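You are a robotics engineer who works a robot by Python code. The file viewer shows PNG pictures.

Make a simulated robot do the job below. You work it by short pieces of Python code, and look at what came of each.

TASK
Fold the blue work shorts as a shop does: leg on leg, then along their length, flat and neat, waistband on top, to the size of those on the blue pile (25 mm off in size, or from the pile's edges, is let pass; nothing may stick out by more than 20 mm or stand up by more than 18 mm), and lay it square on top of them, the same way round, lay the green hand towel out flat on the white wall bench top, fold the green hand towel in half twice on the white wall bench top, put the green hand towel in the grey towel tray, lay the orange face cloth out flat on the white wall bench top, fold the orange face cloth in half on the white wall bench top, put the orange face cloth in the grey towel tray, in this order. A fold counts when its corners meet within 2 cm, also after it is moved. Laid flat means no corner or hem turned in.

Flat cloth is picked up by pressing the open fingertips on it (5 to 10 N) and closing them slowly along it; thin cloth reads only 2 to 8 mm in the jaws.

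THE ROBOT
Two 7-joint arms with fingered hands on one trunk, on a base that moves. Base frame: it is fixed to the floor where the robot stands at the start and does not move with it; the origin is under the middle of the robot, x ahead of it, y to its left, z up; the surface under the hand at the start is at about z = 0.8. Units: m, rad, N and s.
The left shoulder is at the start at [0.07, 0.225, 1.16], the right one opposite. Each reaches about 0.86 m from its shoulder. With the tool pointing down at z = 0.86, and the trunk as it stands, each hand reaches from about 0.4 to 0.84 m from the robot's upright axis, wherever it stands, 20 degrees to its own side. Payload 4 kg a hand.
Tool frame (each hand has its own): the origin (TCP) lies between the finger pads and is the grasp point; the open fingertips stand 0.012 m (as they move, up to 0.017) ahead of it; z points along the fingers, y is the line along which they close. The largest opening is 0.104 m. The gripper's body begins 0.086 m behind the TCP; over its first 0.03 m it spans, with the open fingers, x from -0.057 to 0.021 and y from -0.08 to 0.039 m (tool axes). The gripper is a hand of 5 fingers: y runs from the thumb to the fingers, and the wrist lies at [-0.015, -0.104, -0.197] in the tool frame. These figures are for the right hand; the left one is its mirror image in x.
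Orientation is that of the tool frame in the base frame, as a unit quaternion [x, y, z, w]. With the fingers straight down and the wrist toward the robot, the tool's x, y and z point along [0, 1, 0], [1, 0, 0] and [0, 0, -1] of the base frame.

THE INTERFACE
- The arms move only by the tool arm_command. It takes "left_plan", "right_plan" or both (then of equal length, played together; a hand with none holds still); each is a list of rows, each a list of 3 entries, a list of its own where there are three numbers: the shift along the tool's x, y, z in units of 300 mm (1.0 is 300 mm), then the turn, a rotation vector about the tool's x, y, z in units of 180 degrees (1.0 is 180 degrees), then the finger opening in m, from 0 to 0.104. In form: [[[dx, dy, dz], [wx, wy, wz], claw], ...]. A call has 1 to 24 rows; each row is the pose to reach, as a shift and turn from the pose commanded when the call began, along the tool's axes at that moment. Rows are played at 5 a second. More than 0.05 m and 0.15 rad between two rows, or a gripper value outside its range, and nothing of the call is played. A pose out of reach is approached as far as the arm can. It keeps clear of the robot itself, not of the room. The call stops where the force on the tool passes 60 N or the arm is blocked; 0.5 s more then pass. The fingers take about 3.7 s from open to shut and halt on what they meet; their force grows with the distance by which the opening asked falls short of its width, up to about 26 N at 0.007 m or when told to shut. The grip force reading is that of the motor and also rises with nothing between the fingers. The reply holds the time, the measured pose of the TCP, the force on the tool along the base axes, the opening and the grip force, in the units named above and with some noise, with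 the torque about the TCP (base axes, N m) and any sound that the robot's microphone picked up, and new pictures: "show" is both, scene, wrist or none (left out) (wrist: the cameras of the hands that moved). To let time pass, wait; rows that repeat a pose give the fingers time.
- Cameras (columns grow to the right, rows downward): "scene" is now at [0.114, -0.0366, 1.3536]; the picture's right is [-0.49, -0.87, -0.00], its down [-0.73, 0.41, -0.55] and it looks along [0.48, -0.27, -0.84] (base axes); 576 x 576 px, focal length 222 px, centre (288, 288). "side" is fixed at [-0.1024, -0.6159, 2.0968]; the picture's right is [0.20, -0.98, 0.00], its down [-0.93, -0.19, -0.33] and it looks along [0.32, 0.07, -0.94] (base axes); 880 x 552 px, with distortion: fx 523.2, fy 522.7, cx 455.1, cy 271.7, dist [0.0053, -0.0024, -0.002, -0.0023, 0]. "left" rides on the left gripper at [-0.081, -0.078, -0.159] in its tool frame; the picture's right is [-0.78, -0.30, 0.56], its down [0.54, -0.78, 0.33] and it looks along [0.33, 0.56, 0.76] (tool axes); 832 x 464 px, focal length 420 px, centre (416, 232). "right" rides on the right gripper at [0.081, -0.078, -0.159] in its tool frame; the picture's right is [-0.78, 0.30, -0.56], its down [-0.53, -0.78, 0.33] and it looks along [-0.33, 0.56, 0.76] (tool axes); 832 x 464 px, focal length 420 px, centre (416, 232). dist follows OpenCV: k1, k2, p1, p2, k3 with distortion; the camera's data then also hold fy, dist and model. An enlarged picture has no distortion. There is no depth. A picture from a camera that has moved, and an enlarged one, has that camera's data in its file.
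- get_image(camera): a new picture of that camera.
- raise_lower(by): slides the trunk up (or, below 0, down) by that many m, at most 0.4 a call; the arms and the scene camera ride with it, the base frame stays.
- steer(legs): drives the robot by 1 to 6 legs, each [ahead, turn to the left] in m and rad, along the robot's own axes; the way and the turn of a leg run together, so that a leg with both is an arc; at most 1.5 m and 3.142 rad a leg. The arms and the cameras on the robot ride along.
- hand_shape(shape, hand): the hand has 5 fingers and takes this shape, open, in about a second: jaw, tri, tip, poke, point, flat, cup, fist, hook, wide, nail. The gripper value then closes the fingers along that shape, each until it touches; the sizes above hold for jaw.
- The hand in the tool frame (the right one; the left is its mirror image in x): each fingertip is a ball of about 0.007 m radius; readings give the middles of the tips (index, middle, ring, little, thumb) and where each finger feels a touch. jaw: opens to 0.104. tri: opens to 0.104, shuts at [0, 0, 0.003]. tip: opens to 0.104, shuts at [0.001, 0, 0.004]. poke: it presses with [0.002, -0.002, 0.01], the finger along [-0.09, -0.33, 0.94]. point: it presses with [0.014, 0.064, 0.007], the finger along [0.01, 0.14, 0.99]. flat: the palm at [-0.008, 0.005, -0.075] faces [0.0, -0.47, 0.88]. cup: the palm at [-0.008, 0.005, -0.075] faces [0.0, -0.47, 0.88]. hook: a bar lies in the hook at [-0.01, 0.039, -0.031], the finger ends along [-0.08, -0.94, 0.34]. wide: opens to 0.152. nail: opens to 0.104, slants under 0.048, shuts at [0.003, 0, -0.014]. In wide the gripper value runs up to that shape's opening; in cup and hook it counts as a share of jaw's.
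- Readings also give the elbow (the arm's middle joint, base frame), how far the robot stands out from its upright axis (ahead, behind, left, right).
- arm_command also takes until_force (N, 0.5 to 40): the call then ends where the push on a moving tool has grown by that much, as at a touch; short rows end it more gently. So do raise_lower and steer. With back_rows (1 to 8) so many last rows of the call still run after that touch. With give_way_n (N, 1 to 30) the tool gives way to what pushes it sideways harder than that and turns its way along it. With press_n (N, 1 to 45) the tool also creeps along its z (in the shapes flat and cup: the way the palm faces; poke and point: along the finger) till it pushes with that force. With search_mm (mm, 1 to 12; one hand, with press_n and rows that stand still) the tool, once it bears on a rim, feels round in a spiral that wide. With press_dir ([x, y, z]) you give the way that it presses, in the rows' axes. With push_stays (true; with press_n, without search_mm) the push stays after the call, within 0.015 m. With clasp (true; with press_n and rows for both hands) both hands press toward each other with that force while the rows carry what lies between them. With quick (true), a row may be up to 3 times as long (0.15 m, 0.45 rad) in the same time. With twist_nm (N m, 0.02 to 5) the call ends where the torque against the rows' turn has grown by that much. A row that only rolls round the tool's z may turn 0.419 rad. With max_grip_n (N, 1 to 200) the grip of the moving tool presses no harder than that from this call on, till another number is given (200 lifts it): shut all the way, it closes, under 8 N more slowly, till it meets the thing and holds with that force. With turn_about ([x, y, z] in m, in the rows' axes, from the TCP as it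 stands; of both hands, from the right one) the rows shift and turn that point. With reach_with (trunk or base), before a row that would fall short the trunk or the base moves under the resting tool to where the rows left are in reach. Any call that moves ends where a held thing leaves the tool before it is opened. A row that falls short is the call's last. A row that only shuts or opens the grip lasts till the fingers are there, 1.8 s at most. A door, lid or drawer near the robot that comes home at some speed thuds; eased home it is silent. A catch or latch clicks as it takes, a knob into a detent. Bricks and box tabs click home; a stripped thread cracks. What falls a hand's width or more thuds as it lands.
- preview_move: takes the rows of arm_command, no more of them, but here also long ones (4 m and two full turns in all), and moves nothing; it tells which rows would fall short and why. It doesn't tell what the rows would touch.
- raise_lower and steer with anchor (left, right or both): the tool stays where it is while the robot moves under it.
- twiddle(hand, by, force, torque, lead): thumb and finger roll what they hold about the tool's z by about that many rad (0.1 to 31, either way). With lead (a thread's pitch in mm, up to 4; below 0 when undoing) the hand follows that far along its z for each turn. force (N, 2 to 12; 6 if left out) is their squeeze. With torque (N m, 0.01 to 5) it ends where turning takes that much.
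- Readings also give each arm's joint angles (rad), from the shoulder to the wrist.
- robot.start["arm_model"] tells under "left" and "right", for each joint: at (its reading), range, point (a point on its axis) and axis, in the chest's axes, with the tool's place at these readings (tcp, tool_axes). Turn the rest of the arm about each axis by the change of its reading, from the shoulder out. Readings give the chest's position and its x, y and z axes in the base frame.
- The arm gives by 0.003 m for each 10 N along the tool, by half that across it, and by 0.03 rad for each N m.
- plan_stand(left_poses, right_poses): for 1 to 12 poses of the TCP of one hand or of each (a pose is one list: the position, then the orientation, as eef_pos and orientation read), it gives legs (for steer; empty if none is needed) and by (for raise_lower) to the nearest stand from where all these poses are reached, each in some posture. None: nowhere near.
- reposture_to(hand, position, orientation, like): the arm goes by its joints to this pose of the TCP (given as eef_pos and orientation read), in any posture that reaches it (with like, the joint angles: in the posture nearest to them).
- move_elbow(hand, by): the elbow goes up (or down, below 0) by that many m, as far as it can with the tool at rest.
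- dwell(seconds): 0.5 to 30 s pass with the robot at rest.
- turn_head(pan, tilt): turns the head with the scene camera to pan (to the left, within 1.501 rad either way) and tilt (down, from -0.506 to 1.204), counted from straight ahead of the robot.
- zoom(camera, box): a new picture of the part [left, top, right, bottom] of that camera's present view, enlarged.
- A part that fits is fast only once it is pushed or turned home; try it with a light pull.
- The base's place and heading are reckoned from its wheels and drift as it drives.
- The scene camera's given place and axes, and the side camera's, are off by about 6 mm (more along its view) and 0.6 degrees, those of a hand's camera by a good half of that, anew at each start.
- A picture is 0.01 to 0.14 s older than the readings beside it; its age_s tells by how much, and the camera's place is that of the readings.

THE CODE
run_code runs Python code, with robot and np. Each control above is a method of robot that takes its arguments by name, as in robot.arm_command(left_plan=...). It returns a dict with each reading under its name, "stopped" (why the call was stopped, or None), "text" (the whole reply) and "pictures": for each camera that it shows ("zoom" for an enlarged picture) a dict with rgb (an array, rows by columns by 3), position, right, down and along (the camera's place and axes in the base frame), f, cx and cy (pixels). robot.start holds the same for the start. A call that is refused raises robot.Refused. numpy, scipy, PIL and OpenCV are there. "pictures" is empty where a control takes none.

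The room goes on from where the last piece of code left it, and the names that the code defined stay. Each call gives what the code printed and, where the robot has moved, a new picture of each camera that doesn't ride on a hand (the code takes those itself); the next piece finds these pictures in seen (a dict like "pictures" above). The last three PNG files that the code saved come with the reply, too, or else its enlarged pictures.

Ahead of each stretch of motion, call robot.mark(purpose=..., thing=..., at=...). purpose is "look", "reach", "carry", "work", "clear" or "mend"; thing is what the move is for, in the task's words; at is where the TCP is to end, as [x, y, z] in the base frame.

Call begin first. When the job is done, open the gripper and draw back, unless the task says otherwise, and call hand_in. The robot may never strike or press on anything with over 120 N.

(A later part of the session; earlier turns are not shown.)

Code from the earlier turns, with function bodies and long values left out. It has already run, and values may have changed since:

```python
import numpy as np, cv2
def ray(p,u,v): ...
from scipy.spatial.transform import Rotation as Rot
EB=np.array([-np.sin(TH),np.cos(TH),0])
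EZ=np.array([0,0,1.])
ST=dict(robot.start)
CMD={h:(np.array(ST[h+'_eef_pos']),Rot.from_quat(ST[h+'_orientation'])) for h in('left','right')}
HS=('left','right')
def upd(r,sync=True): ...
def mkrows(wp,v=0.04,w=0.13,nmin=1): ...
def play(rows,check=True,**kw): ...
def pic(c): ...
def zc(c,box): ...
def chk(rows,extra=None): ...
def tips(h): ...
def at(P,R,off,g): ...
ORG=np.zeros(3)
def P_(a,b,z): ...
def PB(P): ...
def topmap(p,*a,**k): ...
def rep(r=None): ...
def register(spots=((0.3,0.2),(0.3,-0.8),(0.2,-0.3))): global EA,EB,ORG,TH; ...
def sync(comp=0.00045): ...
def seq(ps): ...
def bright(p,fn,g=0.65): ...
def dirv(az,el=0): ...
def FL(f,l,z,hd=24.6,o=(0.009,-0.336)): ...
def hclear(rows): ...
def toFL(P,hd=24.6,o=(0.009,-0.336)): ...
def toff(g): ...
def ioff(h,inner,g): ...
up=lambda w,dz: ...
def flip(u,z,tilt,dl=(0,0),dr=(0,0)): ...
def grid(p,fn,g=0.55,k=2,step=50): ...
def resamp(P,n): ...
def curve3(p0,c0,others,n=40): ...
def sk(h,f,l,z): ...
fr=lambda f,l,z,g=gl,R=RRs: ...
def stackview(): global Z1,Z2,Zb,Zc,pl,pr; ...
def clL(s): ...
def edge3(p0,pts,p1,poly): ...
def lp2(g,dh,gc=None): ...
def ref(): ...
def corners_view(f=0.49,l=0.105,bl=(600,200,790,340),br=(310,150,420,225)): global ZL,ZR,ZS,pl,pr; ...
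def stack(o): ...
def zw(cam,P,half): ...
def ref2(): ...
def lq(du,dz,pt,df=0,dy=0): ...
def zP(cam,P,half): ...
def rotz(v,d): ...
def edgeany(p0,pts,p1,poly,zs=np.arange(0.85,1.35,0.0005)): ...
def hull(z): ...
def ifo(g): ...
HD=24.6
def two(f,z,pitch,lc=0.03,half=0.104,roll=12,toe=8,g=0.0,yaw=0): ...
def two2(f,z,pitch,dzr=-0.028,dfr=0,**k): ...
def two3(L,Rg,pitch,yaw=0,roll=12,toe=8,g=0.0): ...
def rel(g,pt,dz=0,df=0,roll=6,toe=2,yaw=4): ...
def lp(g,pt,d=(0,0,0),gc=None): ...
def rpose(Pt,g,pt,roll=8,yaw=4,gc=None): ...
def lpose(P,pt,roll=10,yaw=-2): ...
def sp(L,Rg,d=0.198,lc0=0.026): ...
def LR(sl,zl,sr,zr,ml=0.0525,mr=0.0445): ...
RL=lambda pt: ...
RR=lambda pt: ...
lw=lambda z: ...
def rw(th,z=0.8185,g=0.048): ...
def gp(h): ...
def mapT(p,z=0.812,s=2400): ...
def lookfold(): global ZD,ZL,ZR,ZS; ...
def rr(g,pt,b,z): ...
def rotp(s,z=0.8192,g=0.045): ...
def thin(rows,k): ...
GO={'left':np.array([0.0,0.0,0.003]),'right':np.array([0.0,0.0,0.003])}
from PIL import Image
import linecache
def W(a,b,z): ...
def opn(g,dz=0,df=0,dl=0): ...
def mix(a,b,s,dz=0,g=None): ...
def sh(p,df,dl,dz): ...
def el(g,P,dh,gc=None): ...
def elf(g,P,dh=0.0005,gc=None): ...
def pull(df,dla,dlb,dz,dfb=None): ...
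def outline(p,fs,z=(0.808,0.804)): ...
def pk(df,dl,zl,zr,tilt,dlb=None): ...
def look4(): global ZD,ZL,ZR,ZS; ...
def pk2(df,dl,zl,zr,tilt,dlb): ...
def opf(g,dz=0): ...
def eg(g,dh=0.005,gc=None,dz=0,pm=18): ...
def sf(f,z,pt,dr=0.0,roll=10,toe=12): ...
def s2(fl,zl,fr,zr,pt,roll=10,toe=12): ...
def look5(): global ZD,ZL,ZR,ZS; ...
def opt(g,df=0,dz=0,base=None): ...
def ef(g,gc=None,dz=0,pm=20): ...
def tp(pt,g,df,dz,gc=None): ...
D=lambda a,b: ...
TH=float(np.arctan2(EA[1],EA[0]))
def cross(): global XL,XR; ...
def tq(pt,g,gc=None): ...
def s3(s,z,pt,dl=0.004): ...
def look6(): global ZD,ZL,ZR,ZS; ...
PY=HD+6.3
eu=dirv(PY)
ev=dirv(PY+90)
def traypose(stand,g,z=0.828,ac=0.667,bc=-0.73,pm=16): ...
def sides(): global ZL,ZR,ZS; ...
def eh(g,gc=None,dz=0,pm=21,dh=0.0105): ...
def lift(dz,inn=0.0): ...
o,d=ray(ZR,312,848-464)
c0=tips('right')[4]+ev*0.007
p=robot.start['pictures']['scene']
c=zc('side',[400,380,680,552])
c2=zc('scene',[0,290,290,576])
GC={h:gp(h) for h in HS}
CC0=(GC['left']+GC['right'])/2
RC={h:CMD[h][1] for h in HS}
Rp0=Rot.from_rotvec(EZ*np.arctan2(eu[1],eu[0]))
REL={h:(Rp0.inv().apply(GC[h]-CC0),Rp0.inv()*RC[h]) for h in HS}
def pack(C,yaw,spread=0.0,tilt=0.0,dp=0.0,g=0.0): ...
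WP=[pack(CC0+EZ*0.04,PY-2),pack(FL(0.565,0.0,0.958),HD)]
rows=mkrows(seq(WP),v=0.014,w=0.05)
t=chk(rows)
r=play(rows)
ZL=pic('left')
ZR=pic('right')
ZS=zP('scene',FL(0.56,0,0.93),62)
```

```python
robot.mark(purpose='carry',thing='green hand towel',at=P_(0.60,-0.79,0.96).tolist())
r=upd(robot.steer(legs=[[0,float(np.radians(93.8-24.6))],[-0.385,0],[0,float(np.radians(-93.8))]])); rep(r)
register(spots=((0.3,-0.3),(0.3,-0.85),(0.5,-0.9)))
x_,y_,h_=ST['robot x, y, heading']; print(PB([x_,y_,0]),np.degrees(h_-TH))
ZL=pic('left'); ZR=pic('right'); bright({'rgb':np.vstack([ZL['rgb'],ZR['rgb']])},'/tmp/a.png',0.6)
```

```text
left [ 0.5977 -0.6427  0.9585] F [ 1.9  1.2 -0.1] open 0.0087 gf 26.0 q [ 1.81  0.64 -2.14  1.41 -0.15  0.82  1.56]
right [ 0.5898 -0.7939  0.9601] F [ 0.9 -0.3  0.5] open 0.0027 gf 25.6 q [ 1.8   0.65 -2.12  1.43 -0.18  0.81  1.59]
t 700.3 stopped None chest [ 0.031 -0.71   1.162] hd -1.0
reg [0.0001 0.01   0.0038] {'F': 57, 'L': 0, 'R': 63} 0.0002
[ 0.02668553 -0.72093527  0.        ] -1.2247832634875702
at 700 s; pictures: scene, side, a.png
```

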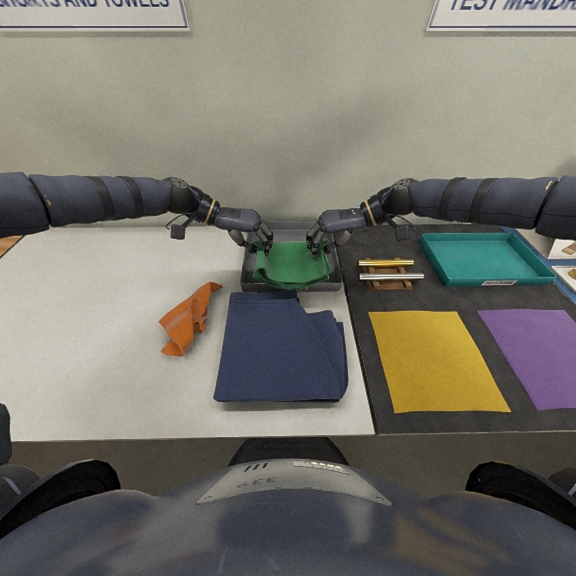

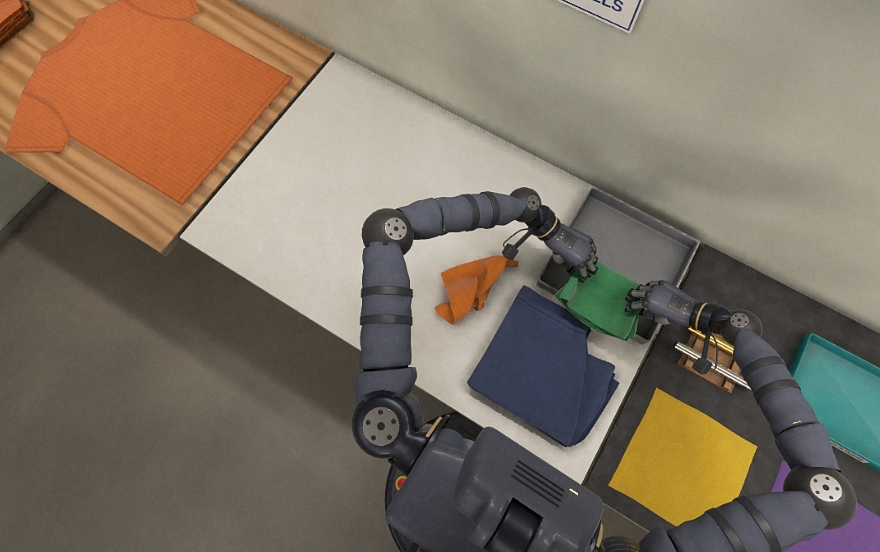

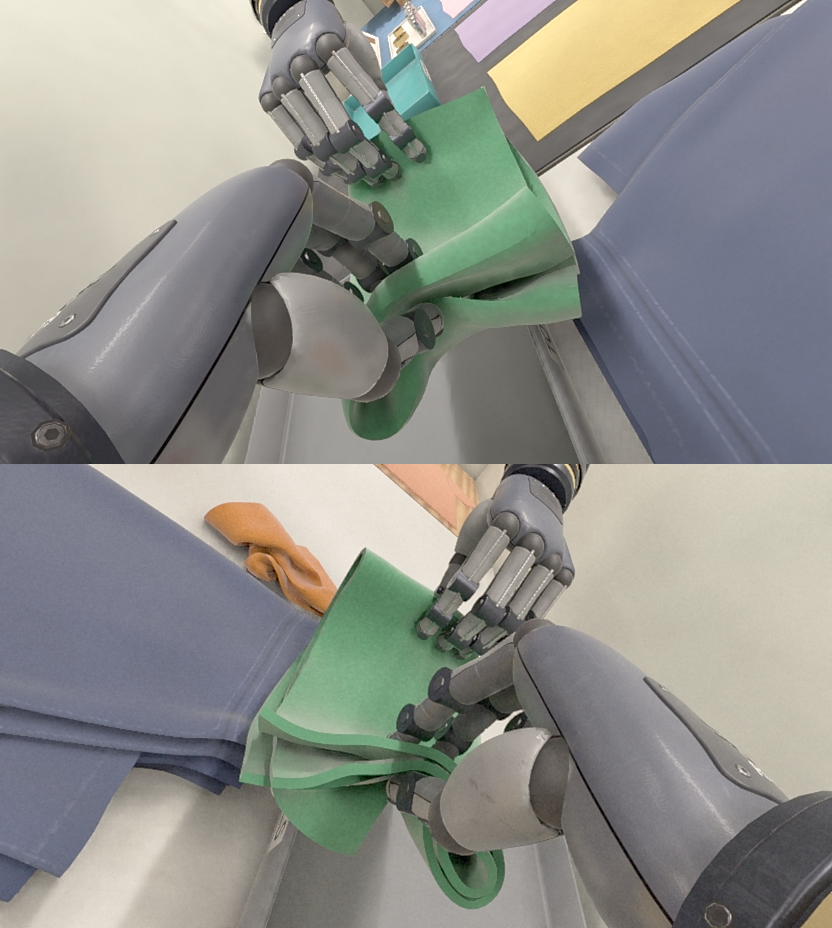

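```python
sync()
ZS=zP('scene',P_(0.70,-0.735,0.85),62); bright(ZS,'/tmp/a.png',0.6)
ZD=zP('side',P_(0.72,-0.735,0.85),85); Image.fromarray(topmap(ZD,0.52,0.93,-0.94,-0.53,0.855,2000)).save('/tmp/b.png')
o,d=ray(ZR,352,853-464); c0=gp('right'); print(PB(c0),PB(gp('left')))
for t in np.arange(0.21,0.27,0.01): X=o+d*t; print(round(t,2),PB(X).round(3),round(np.linalg.norm(X-c0),3))
a=zw('right',tips('right')[4],70); bright(a,'/tmp/c.png',0.5)
for a_ in (0.70,0.715,0.73):
    print(a_,chk(seq([pack(P_(0.655,-0.745,0.87),0,dp=-10),pack(P_(a_,-0.725,0.824),0,dp=-14)])))
```

```text
[ 0.58970786 -0.80374069  0.95742121] [ 0.59535889 -0.66054494  0.95761557]
0.21 [ 0.586 -0.827  0.918] 0.046
0.22 [ 0.59  -0.822  0.91 ] 0.051
0.23 [ 0.594 -0.817  0.903] 0.057
0.24 [ 0.598 -0.812  0.895] 0.064
0.25 [ 0.602 -0.807  0.887] 0.071
0.26 [ 0.606 -0.802  0.879] 0.08
0.27 [ 0.61  -0.797  0.872] 0.088
0.7 every row is in reach
0.715 left hand would fall short: row 2 (row 2: the arm is stretched; short by 0.007 m and 0.0 rad; the last pose is in reach with the trunk moved by -0.05 m; with reach_with the robot looks for a place from which the rows are in reach)
right hand would fall short: row 2 (row 2: the arm is stretched; short by 0.011 m and 0.017 rad; the last pose is in reach with the trunk moved by -0.05 m; with reach_with the robot looks for a place from which the rows are in reach)
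0.73 left hand would fall short: row 2 (row 2: the arm is stretched; short by 0.023 m and 0.017 rad; no clear posture reaches the last pose from here; it does with the base 0.1 m ahead and 0.0 to the left; it does with the tool turned by [0.209, -0.471, 0.052] rad 
right hand would fall short: row 2 (row 2: the arm is stretched; short by 0.027 m and 0.017 rad; no clear posture reaches the last pose from here; it does with the base 0.1 m ahead and 0.0 to the left; it does with the tool turned by [-0.192, -0.489, -0.07] ra
at 700 s; pictures: scene, side, a.png, b.png, c.png
```

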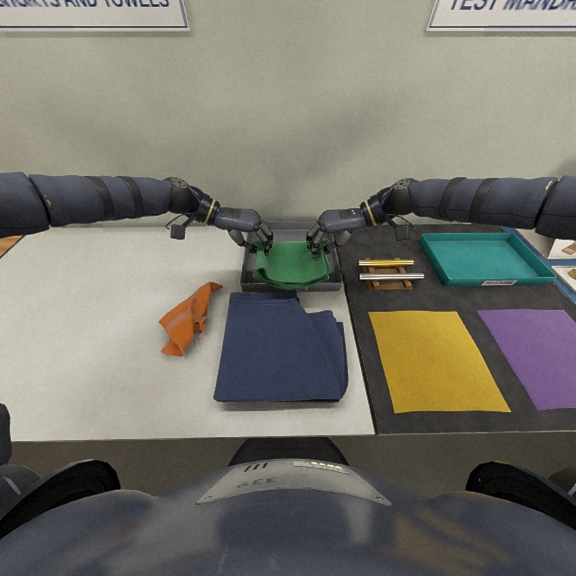

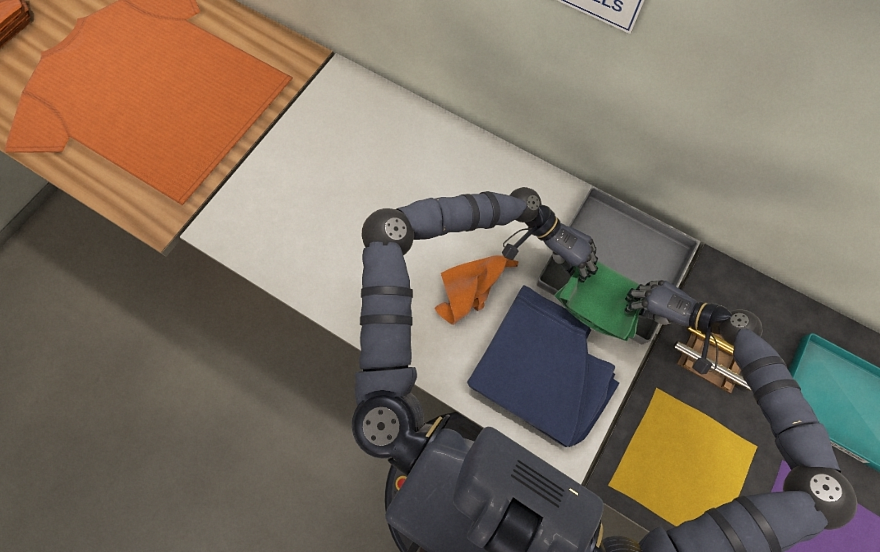

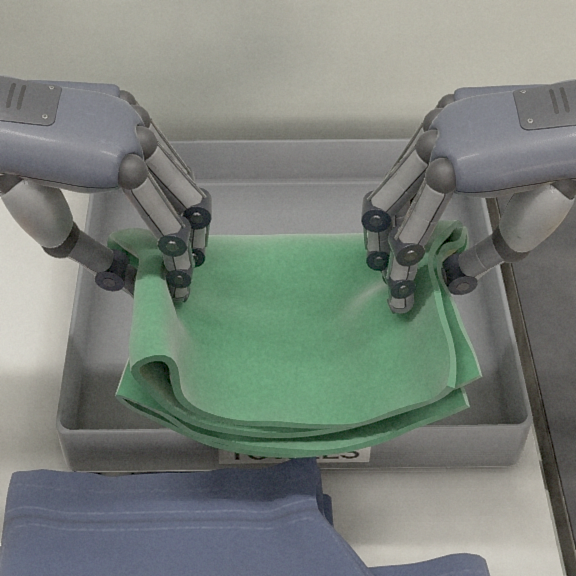

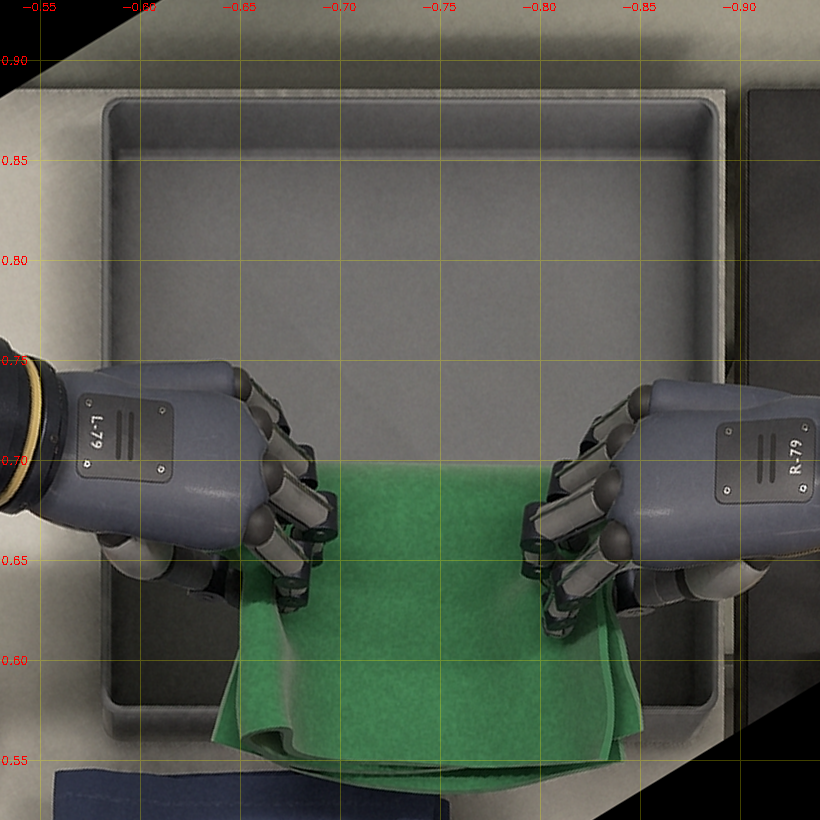

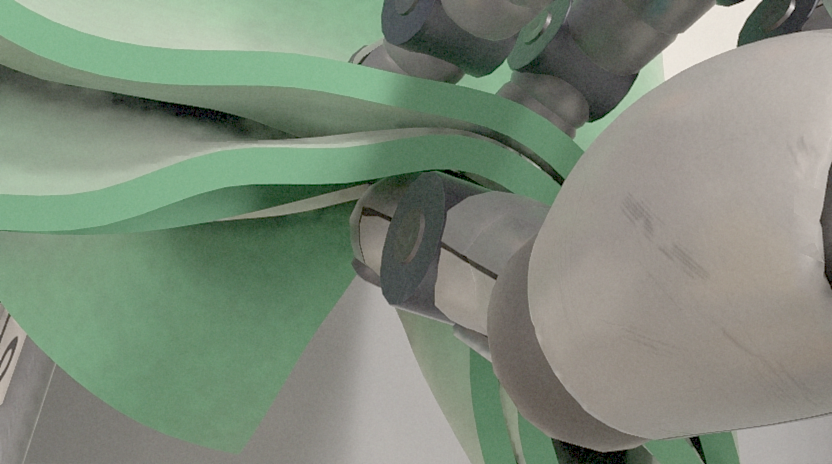

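```python
WP=[pack(P_(0.655,-0.746,0.945),0,dp=-7)]
rows=mkrows(seq(WP),v=0.012,w=0.04); t=chk(rows); print(len(rows['left']),t); assert 'every row' in t
robot.mark(purpose='carry',thing='green hand towel',at=pack(P_(0.722,-0.726,0.826),0,dp=-15)['right'][0].tolist())
r=play(rows)
r=upd(robot.raise_lower(by=-0.062)); rep(r)
print(PB(gp('left')),PB(gp('right')))
BR=[pack(P_(a_,b_,z_),0,dp=d_) for a_,b_,z_,d_ in ((0.657,-0.746,0.875,-9),(0.682,-0.739,0.860,-11),(0.702,-0.733,0.848,-13),(0.716,-0.728,0.836,-15),(0.722,-0.726,0.827,-15))]
rows=mkrows(seq(BR),v=0.009,w=0.04); print(len(rows['left']),chk(rows))
ZL=pic('left'); ZR=pic('right'); bright({'rgb':np.vstack([ZL['rgb'],ZR['rgb']])},'/tmp/a.png',0.6)
ZS=zP('scene',P_(0.68,-0.735,0.86),62); bright(ZS,'/tmp/b.png',0.6)
```

```text
6 every row is in reach
left [ 0.6562 -0.6689  0.8869] F [ 1.3  1.  -0.9] open 0.0076 gf 26.3 q [ 1.77  0.42 -2.17  1.07 -0.16  0.94  1.61]
right [ 0.6496 -0.8195  0.886 ] F [-0.6  0.3  0.5] open 0.0027 gf 26.4 q [ 1.75  0.45 -2.14  1.04 -0.19  1.02  1.58]
t 703.8 stopped None chest [ 0.027 -0.72   1.099] hd -1.2
[ 0.65658253 -0.67438357  0.88541461] [ 0.65256279 -0.81736067  0.88306642]
11 right hand would fall short: row 11 (row 11: the arm is stretched; short by 0.006 m and 0.0 rad; the last pose is in reach with the trunk moved by -0.05 m; with reach_with the robot looks for a place from which the rows are in reach)
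at 704 s; pictures: scene, side, a.png, b.png
```

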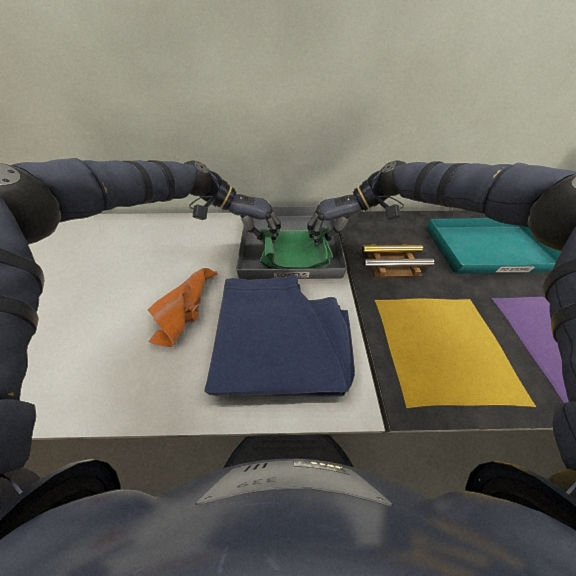

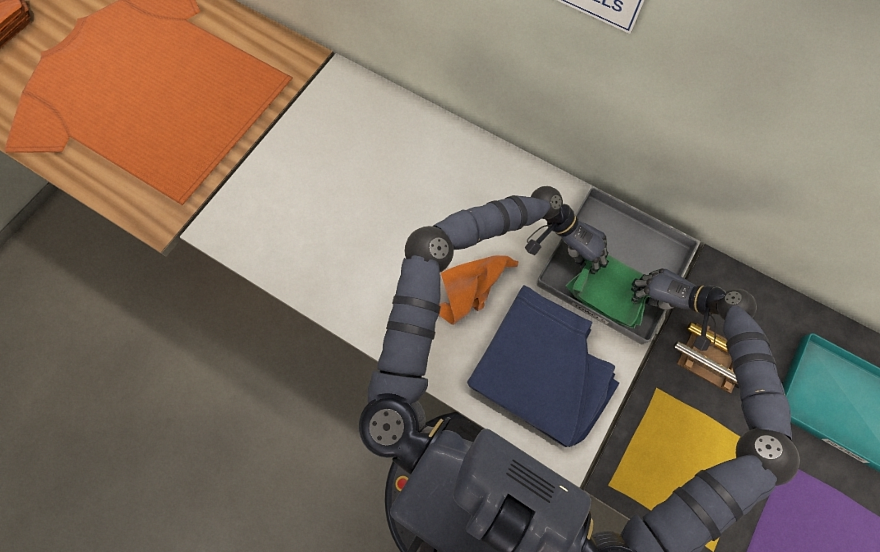

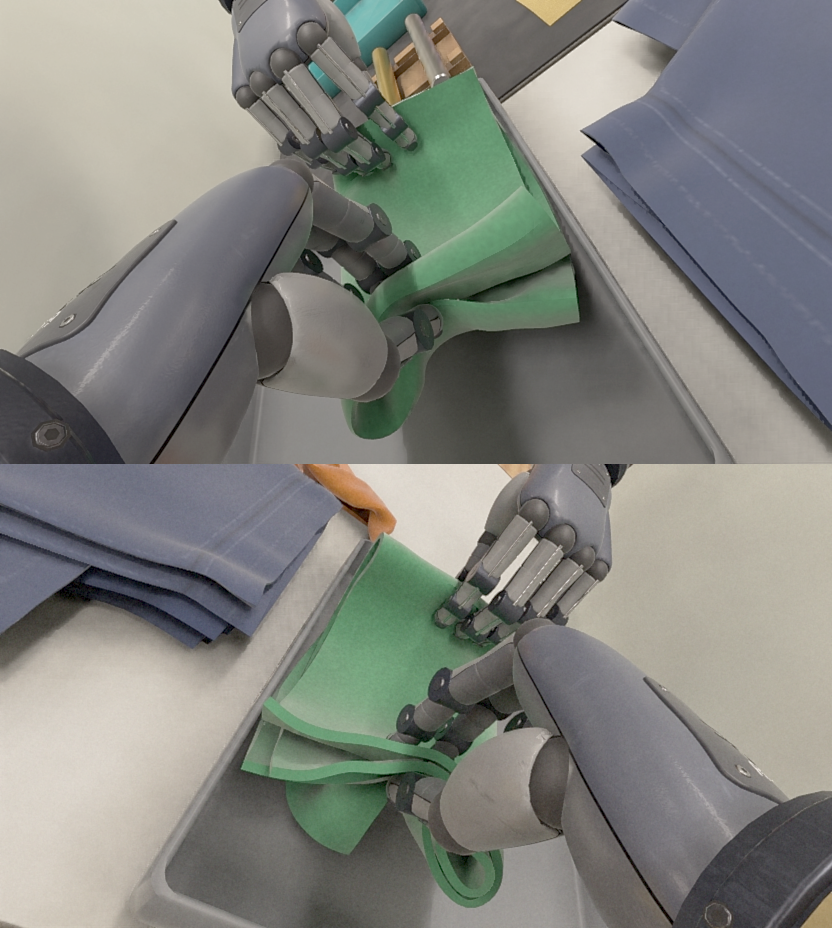

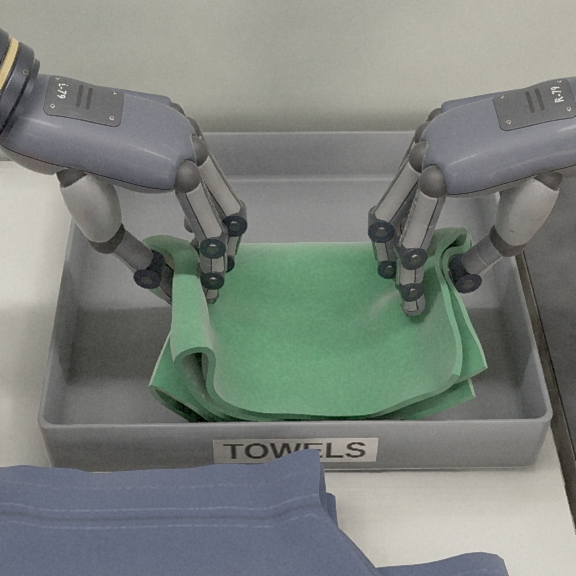

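```python
BR=[pack(P_(a_,b_,z_),0,dp=d_,tilt=t_) for a_,b_,z_,d_,t_ in ((0.659,-0.746,0.875,-9,0),(0.682,-0.739,0.861,-11,1),(0.703,-0.733,0.849,-13,2.5),(0.717,-0.728,0.838,-15,4),(0.724,-0.726,0.828,-15,5))]
print(chk(mkrows(seq(BR),v=0.009,w=0.04)))
rows=mkrows(seq(BR[:3]),v=0.009,w=0.04)
r=play(rows); rep(r)
ZL=pic('left'); ZR=pic('right'); bright({'rgb':np.vstack([ZL['rgb'],ZR['rgb']])},'/tmp/a.png',0.6)
ZS=zP('scene',P_(0.69,-0.735,0.85),58); bright(ZS,'/tmp/b.png',0.6)
```

```text
every row is in reach
left [ 0.7041 -0.6556  0.8501] F [0.4 0.7 1. ] open 0.0072 gf 26.3 q [ 1.66  0.26 -2.19  0.71 -0.21  1.07  1.57]
right [ 0.6983 -0.8064  0.8499] F [-1.6 -0.8  1. ] open 0.0027 gf 26.2 q [ 1.64  0.24 -2.16  0.69 -0.24  1.11  1.56]
t 706.0 stopped None chest [ 0.028 -0.72   1.099] hd -1.2
at 706 s; pictures: scene, side, a.png, b.png
```

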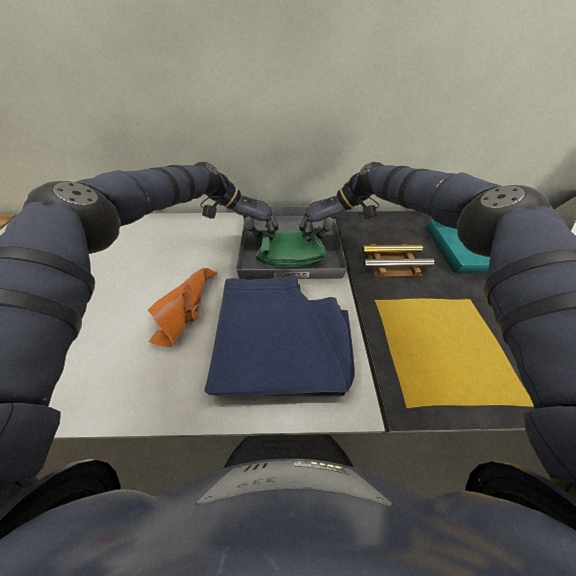

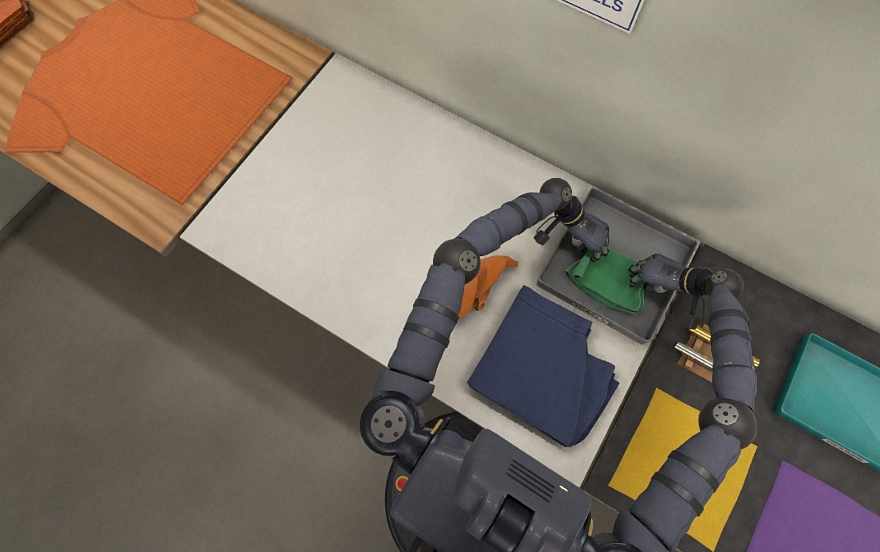

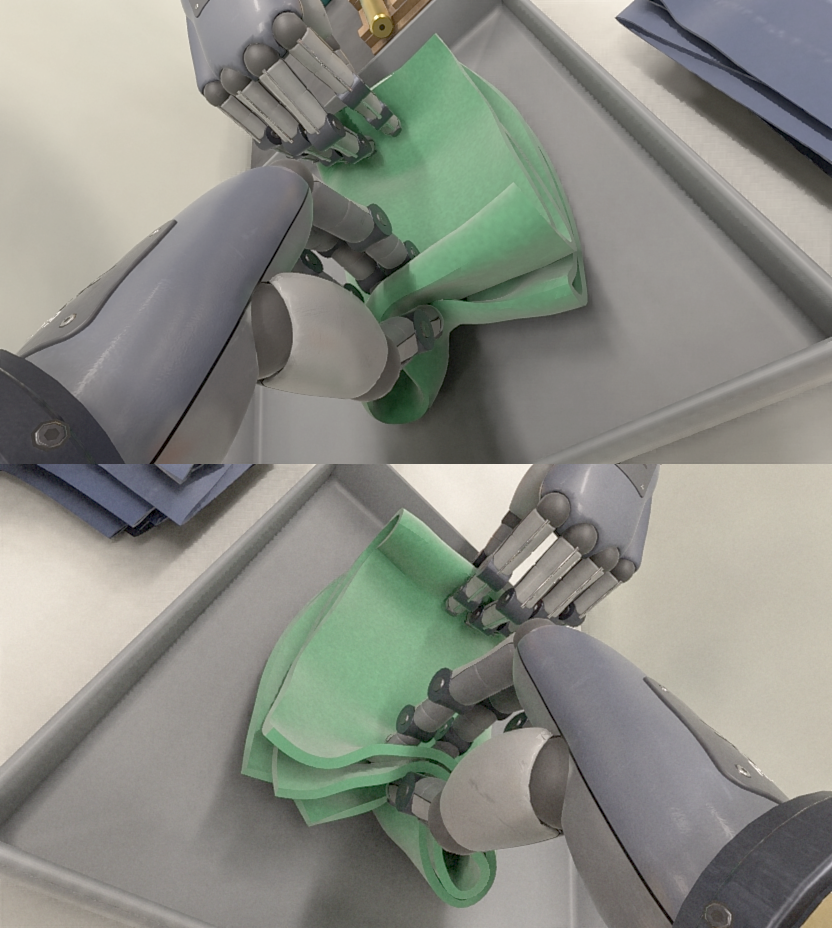

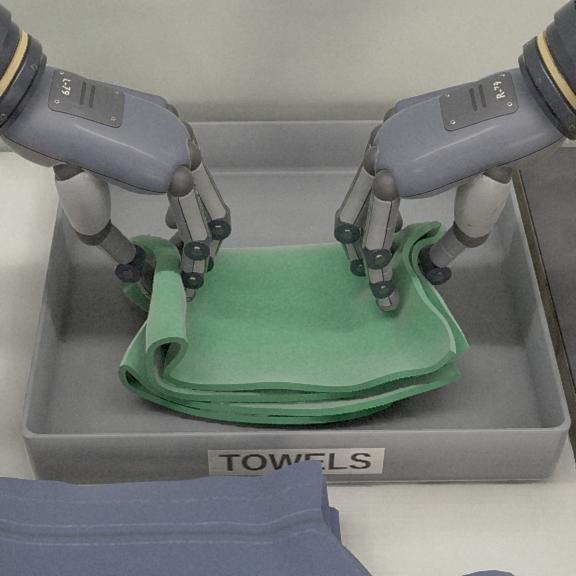

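```python
BR=[pack(P_(0.715,-0.730,0.838),0,dp=-14,tilt=3.5,spread=0.003),pack(P_(0.720,-0.730,0.829),0,dp=-13,tilt=4,spread=0.006),pack(P_(0.717,-0.730,0.826),0,dp=-13,tilt=3.5,spread=0.007)]
rows=mkrows(seq(BR),v=0.007,w=0.04); t=chk(rows); print(t); assert 'every row' in t
r=play(rows); rep(r)
for h in HS: print(h,np.array([PB(t) for t in tips(h)]).round(4)[[0,1,2,4]].tolist())
def trayl():
    global ZL,ZR,ZS
    ZL=pic('left'); ZR=pic('right'); bright({'rgb':np.vstack([ZL['rgb'],ZR['rgb']])},'/tmp/a.png',0.6)
    ZS=zP('scene',P_(0.70,-0.735,0.84),56); bright(ZS,'/tmp/b.png',0.6)
    Z=zP('side',P_(0.72,-0.735,0.84),80); Image.fromarray(topmap(Z,0.56,0.90,-0.92,-0.55,0.82,2200)).save('/tmp/c.png')
trayl()
```

```text
every row is in reach
left [ 0.7176 -0.6477  0.8317] F [ 0.5 -4.   5.6] open 0.0076 gf 26.1 q [ 1.58  0.22 -2.17  0.56 -0.21  1.12  1.51]
right [ 0.7124 -0.8085  0.8312] F [1.5 3.8 8.3] open 0.0027 gf 26.6 q [ 1.56  0.17 -2.14  0.49 -0.24  1.18  1.49]
t 707.5 stopped None chest [ 0.026 -0.72   1.099] hd -1.2
left [[0.712, -0.6621, 0.8293], [0.728, -0.6601, 0.8312], [0.745, -0.6557, 0.8331], [0.7161, -0.643, 0.83]]
right [[0.7031, -0.7991, 0.8283], [0.724, -0.7956, 0.8297], [0.7408, -0.8032, 0.8329], [0.7115, -0.8157, 0.8272]]
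at 708 s; pictures: scene, side, a.png, b.png, c.png
```

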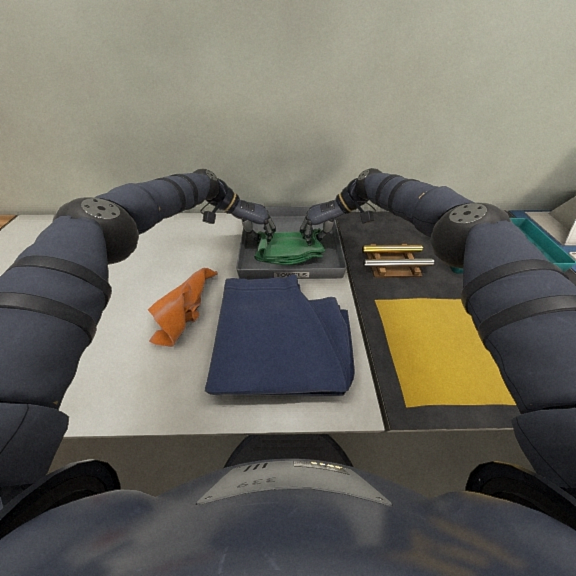

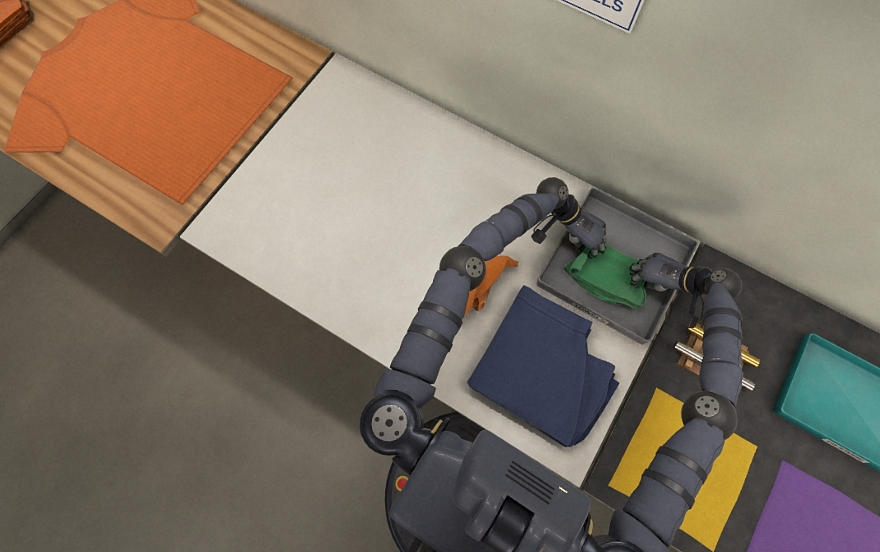

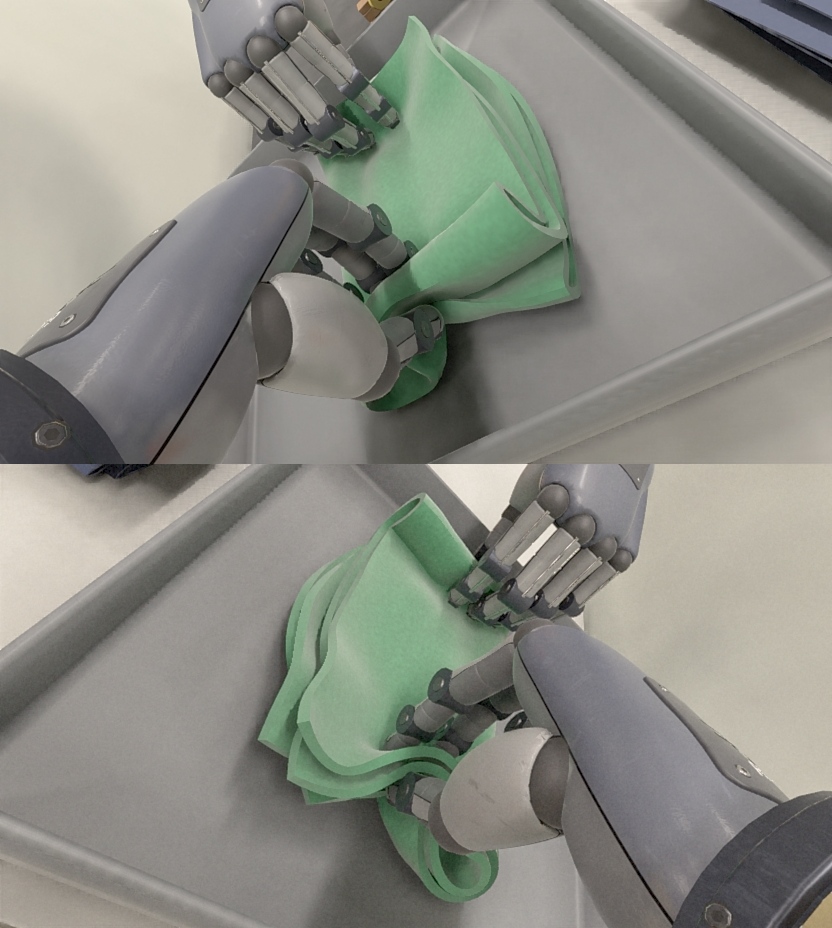

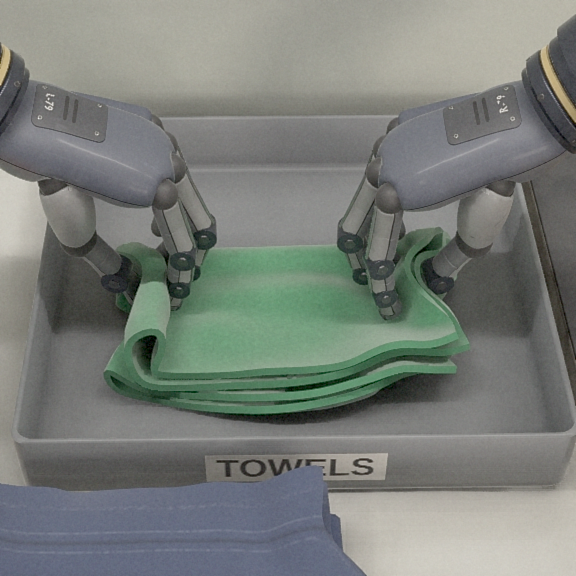

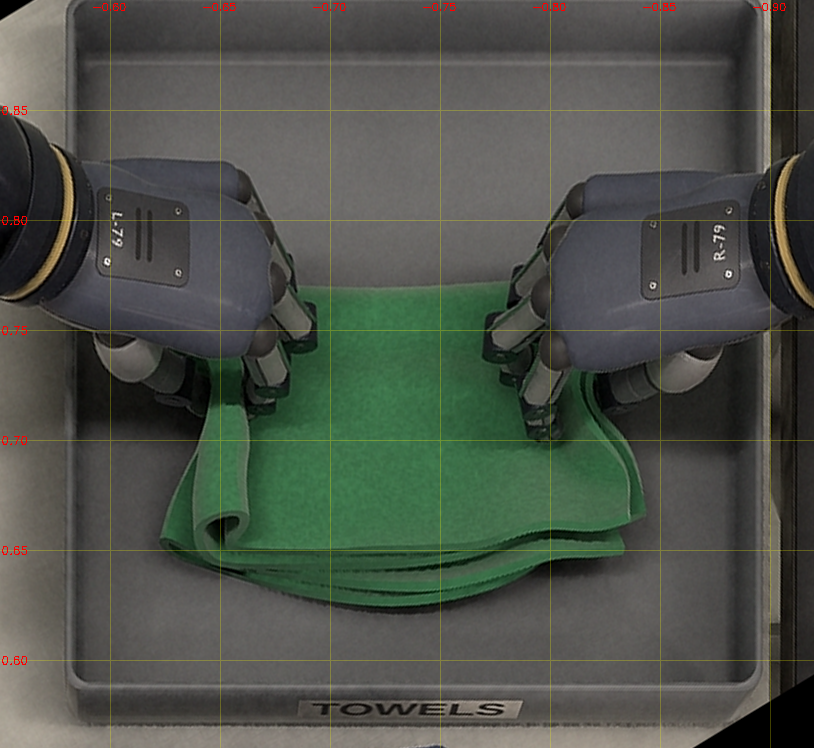

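```python
import inspect
trayl()
for h in HS: print(h, np.round(tips(h),4).tolist(), CMD[h][0].round(4), ST[h+'_force'], ST[h+'_orientation'])
print(ORG, GO)
```

```text
left [[0.4371, -0.8706, 0.8293], [0.4528, -0.8745, 0.8312], [0.4703, -0.8765, 0.8331], [0.4832, -0.8809, 0.8478], [0.4479, -0.8543, 0.83]] [ 0.4489 -0.8577  0.8291] [-1.0, -3.9, 5.6] [0.98, -0.184, 0.019, 0.075]
right [[0.3797, -0.9952, 0.8283], [0.4004, -0.9994, 0.8297], [0.4134, -1.0126, 0.8329], [0.4253, -1.0182, 0.8476], [0.3815, -1.0137, 0.8272]] [ 0.3839 -1.0093  0.828 ] [2.8, 3.0, 8.3] [0.178, 0.981, 0.063, 0.045]
[0.01070072 0.00315607 0.        ] {'left': array([0.000325, 0.00495 , 0.0028  ]), 'right': array([-0.002925,  0.001375,  0.003375])}
at 708 s; pictures: a.png, b.png, c.png
```

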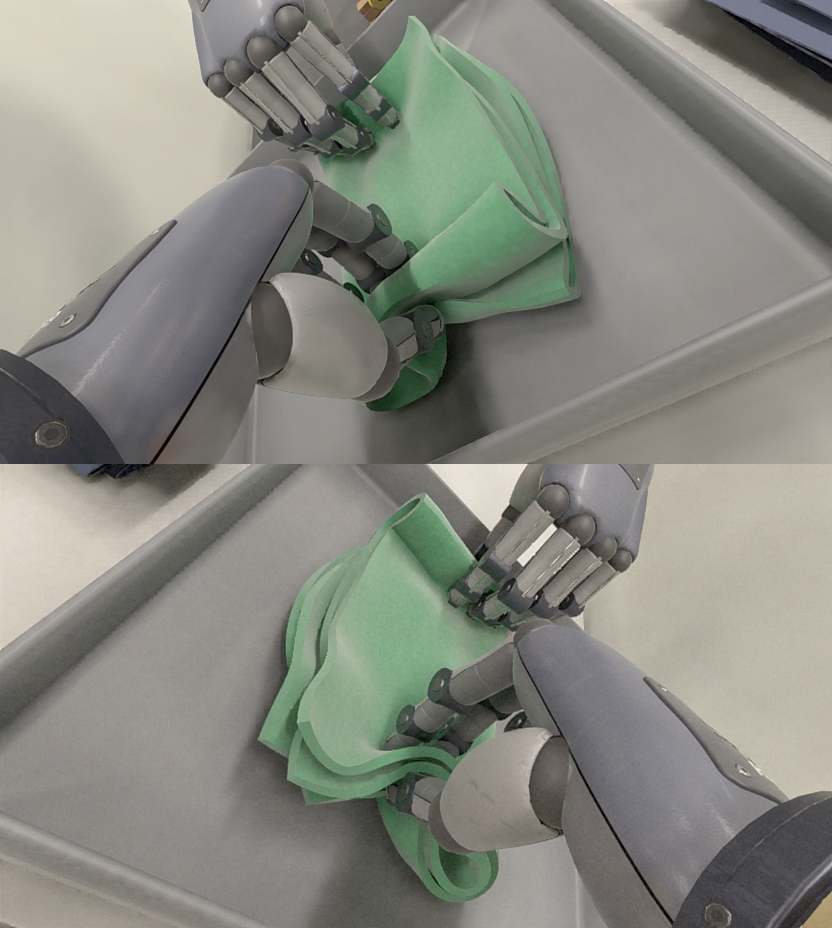

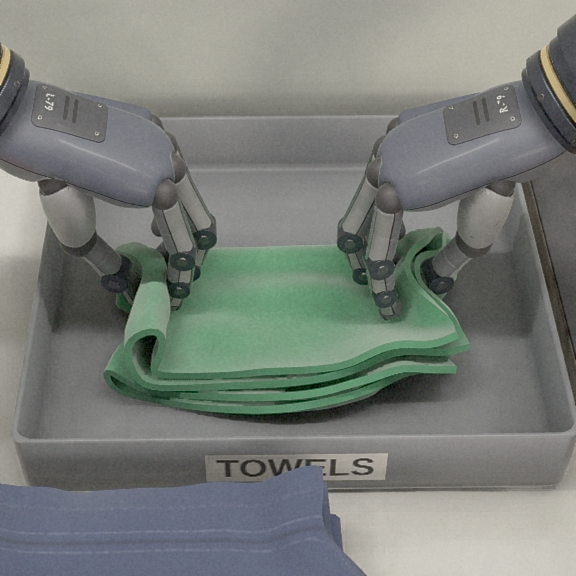

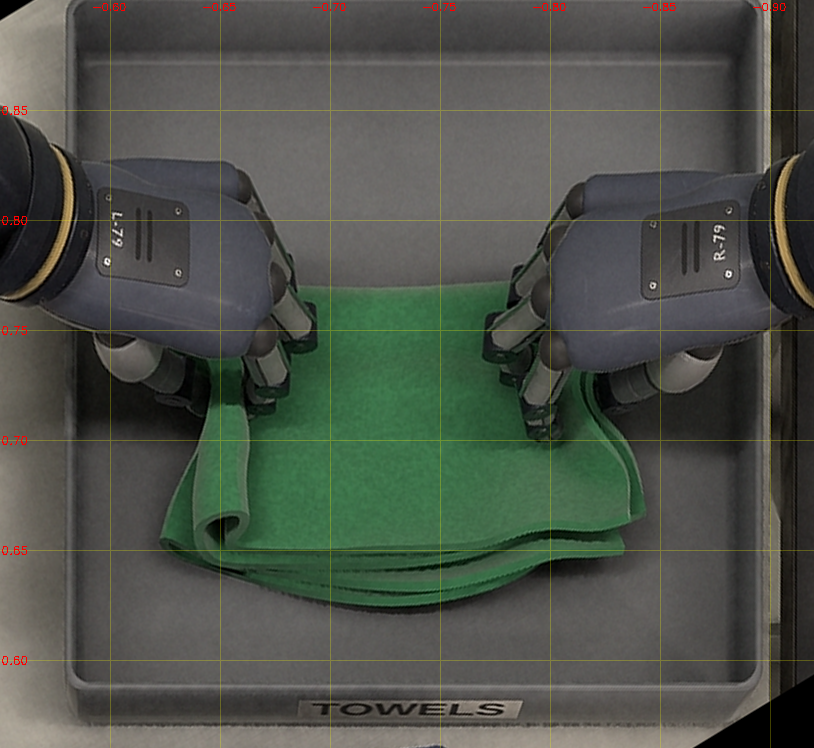

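```python
robot.mark(purpose='clear',thing='green hand towel',at=list(map(float,CMD['right'][0]+EZ*0.003)))
ps=[]
for k,g in enumerate([0.004,0.009,0.014,0.019,0.024,0.024,0.024]):
    o=opf(g,dz=min(0.002,0.0007*(k+1)))
    for h,s in (('left',1),('right',-1)):
        o[h]=(o[h][0]-s*EB*min(0.002,0.001*(k+1)),o[h][1],o[h][2])
    ps.append(o)
rows=seq(ps); print(hclear(rows)); r=play(rows); rep(r); trayl()
for h in HS: print(h,np.array([PB(t) for t in tips(h)]).round(3).tolist())
```

```text
[0.075 0.078 0.083 0.088 0.093 0.093 0.093]
left [ 0.7177 -0.6374  0.8309] F [-0.1 -2.2  3.2] open 0.0255 gf 0.1 q [ 1.58  0.23 -2.17  0.56 -0.21  1.13  1.5 ]
right [ 0.7125 -0.8194  0.8295] F [-0.7  3.   3.8] open 0.027 gf 0.1 q [ 1.56  0.19 -2.13  0.51 -0.24  1.18  1.48]
t 710.3 stopped None chest [ 0.027 -0.72   1.099] hd -1.2
left [[0.712, -0.659, 0.83], [0.728, -0.659, 0.831], [0.746, -0.657, 0.835], [0.758, -0.656, 0.848], [0.718, -0.618, 0.825]]
right [[0.707, -0.798, 0.828], [0.723, -0.798, 0.83], [0.74, -0.799, 0.834], [0.753, -0.8, 0.848], [0.713, -0.838, 0.824]]
at 710 s; pictures: scene, side, a.png, b.png, c.png
```

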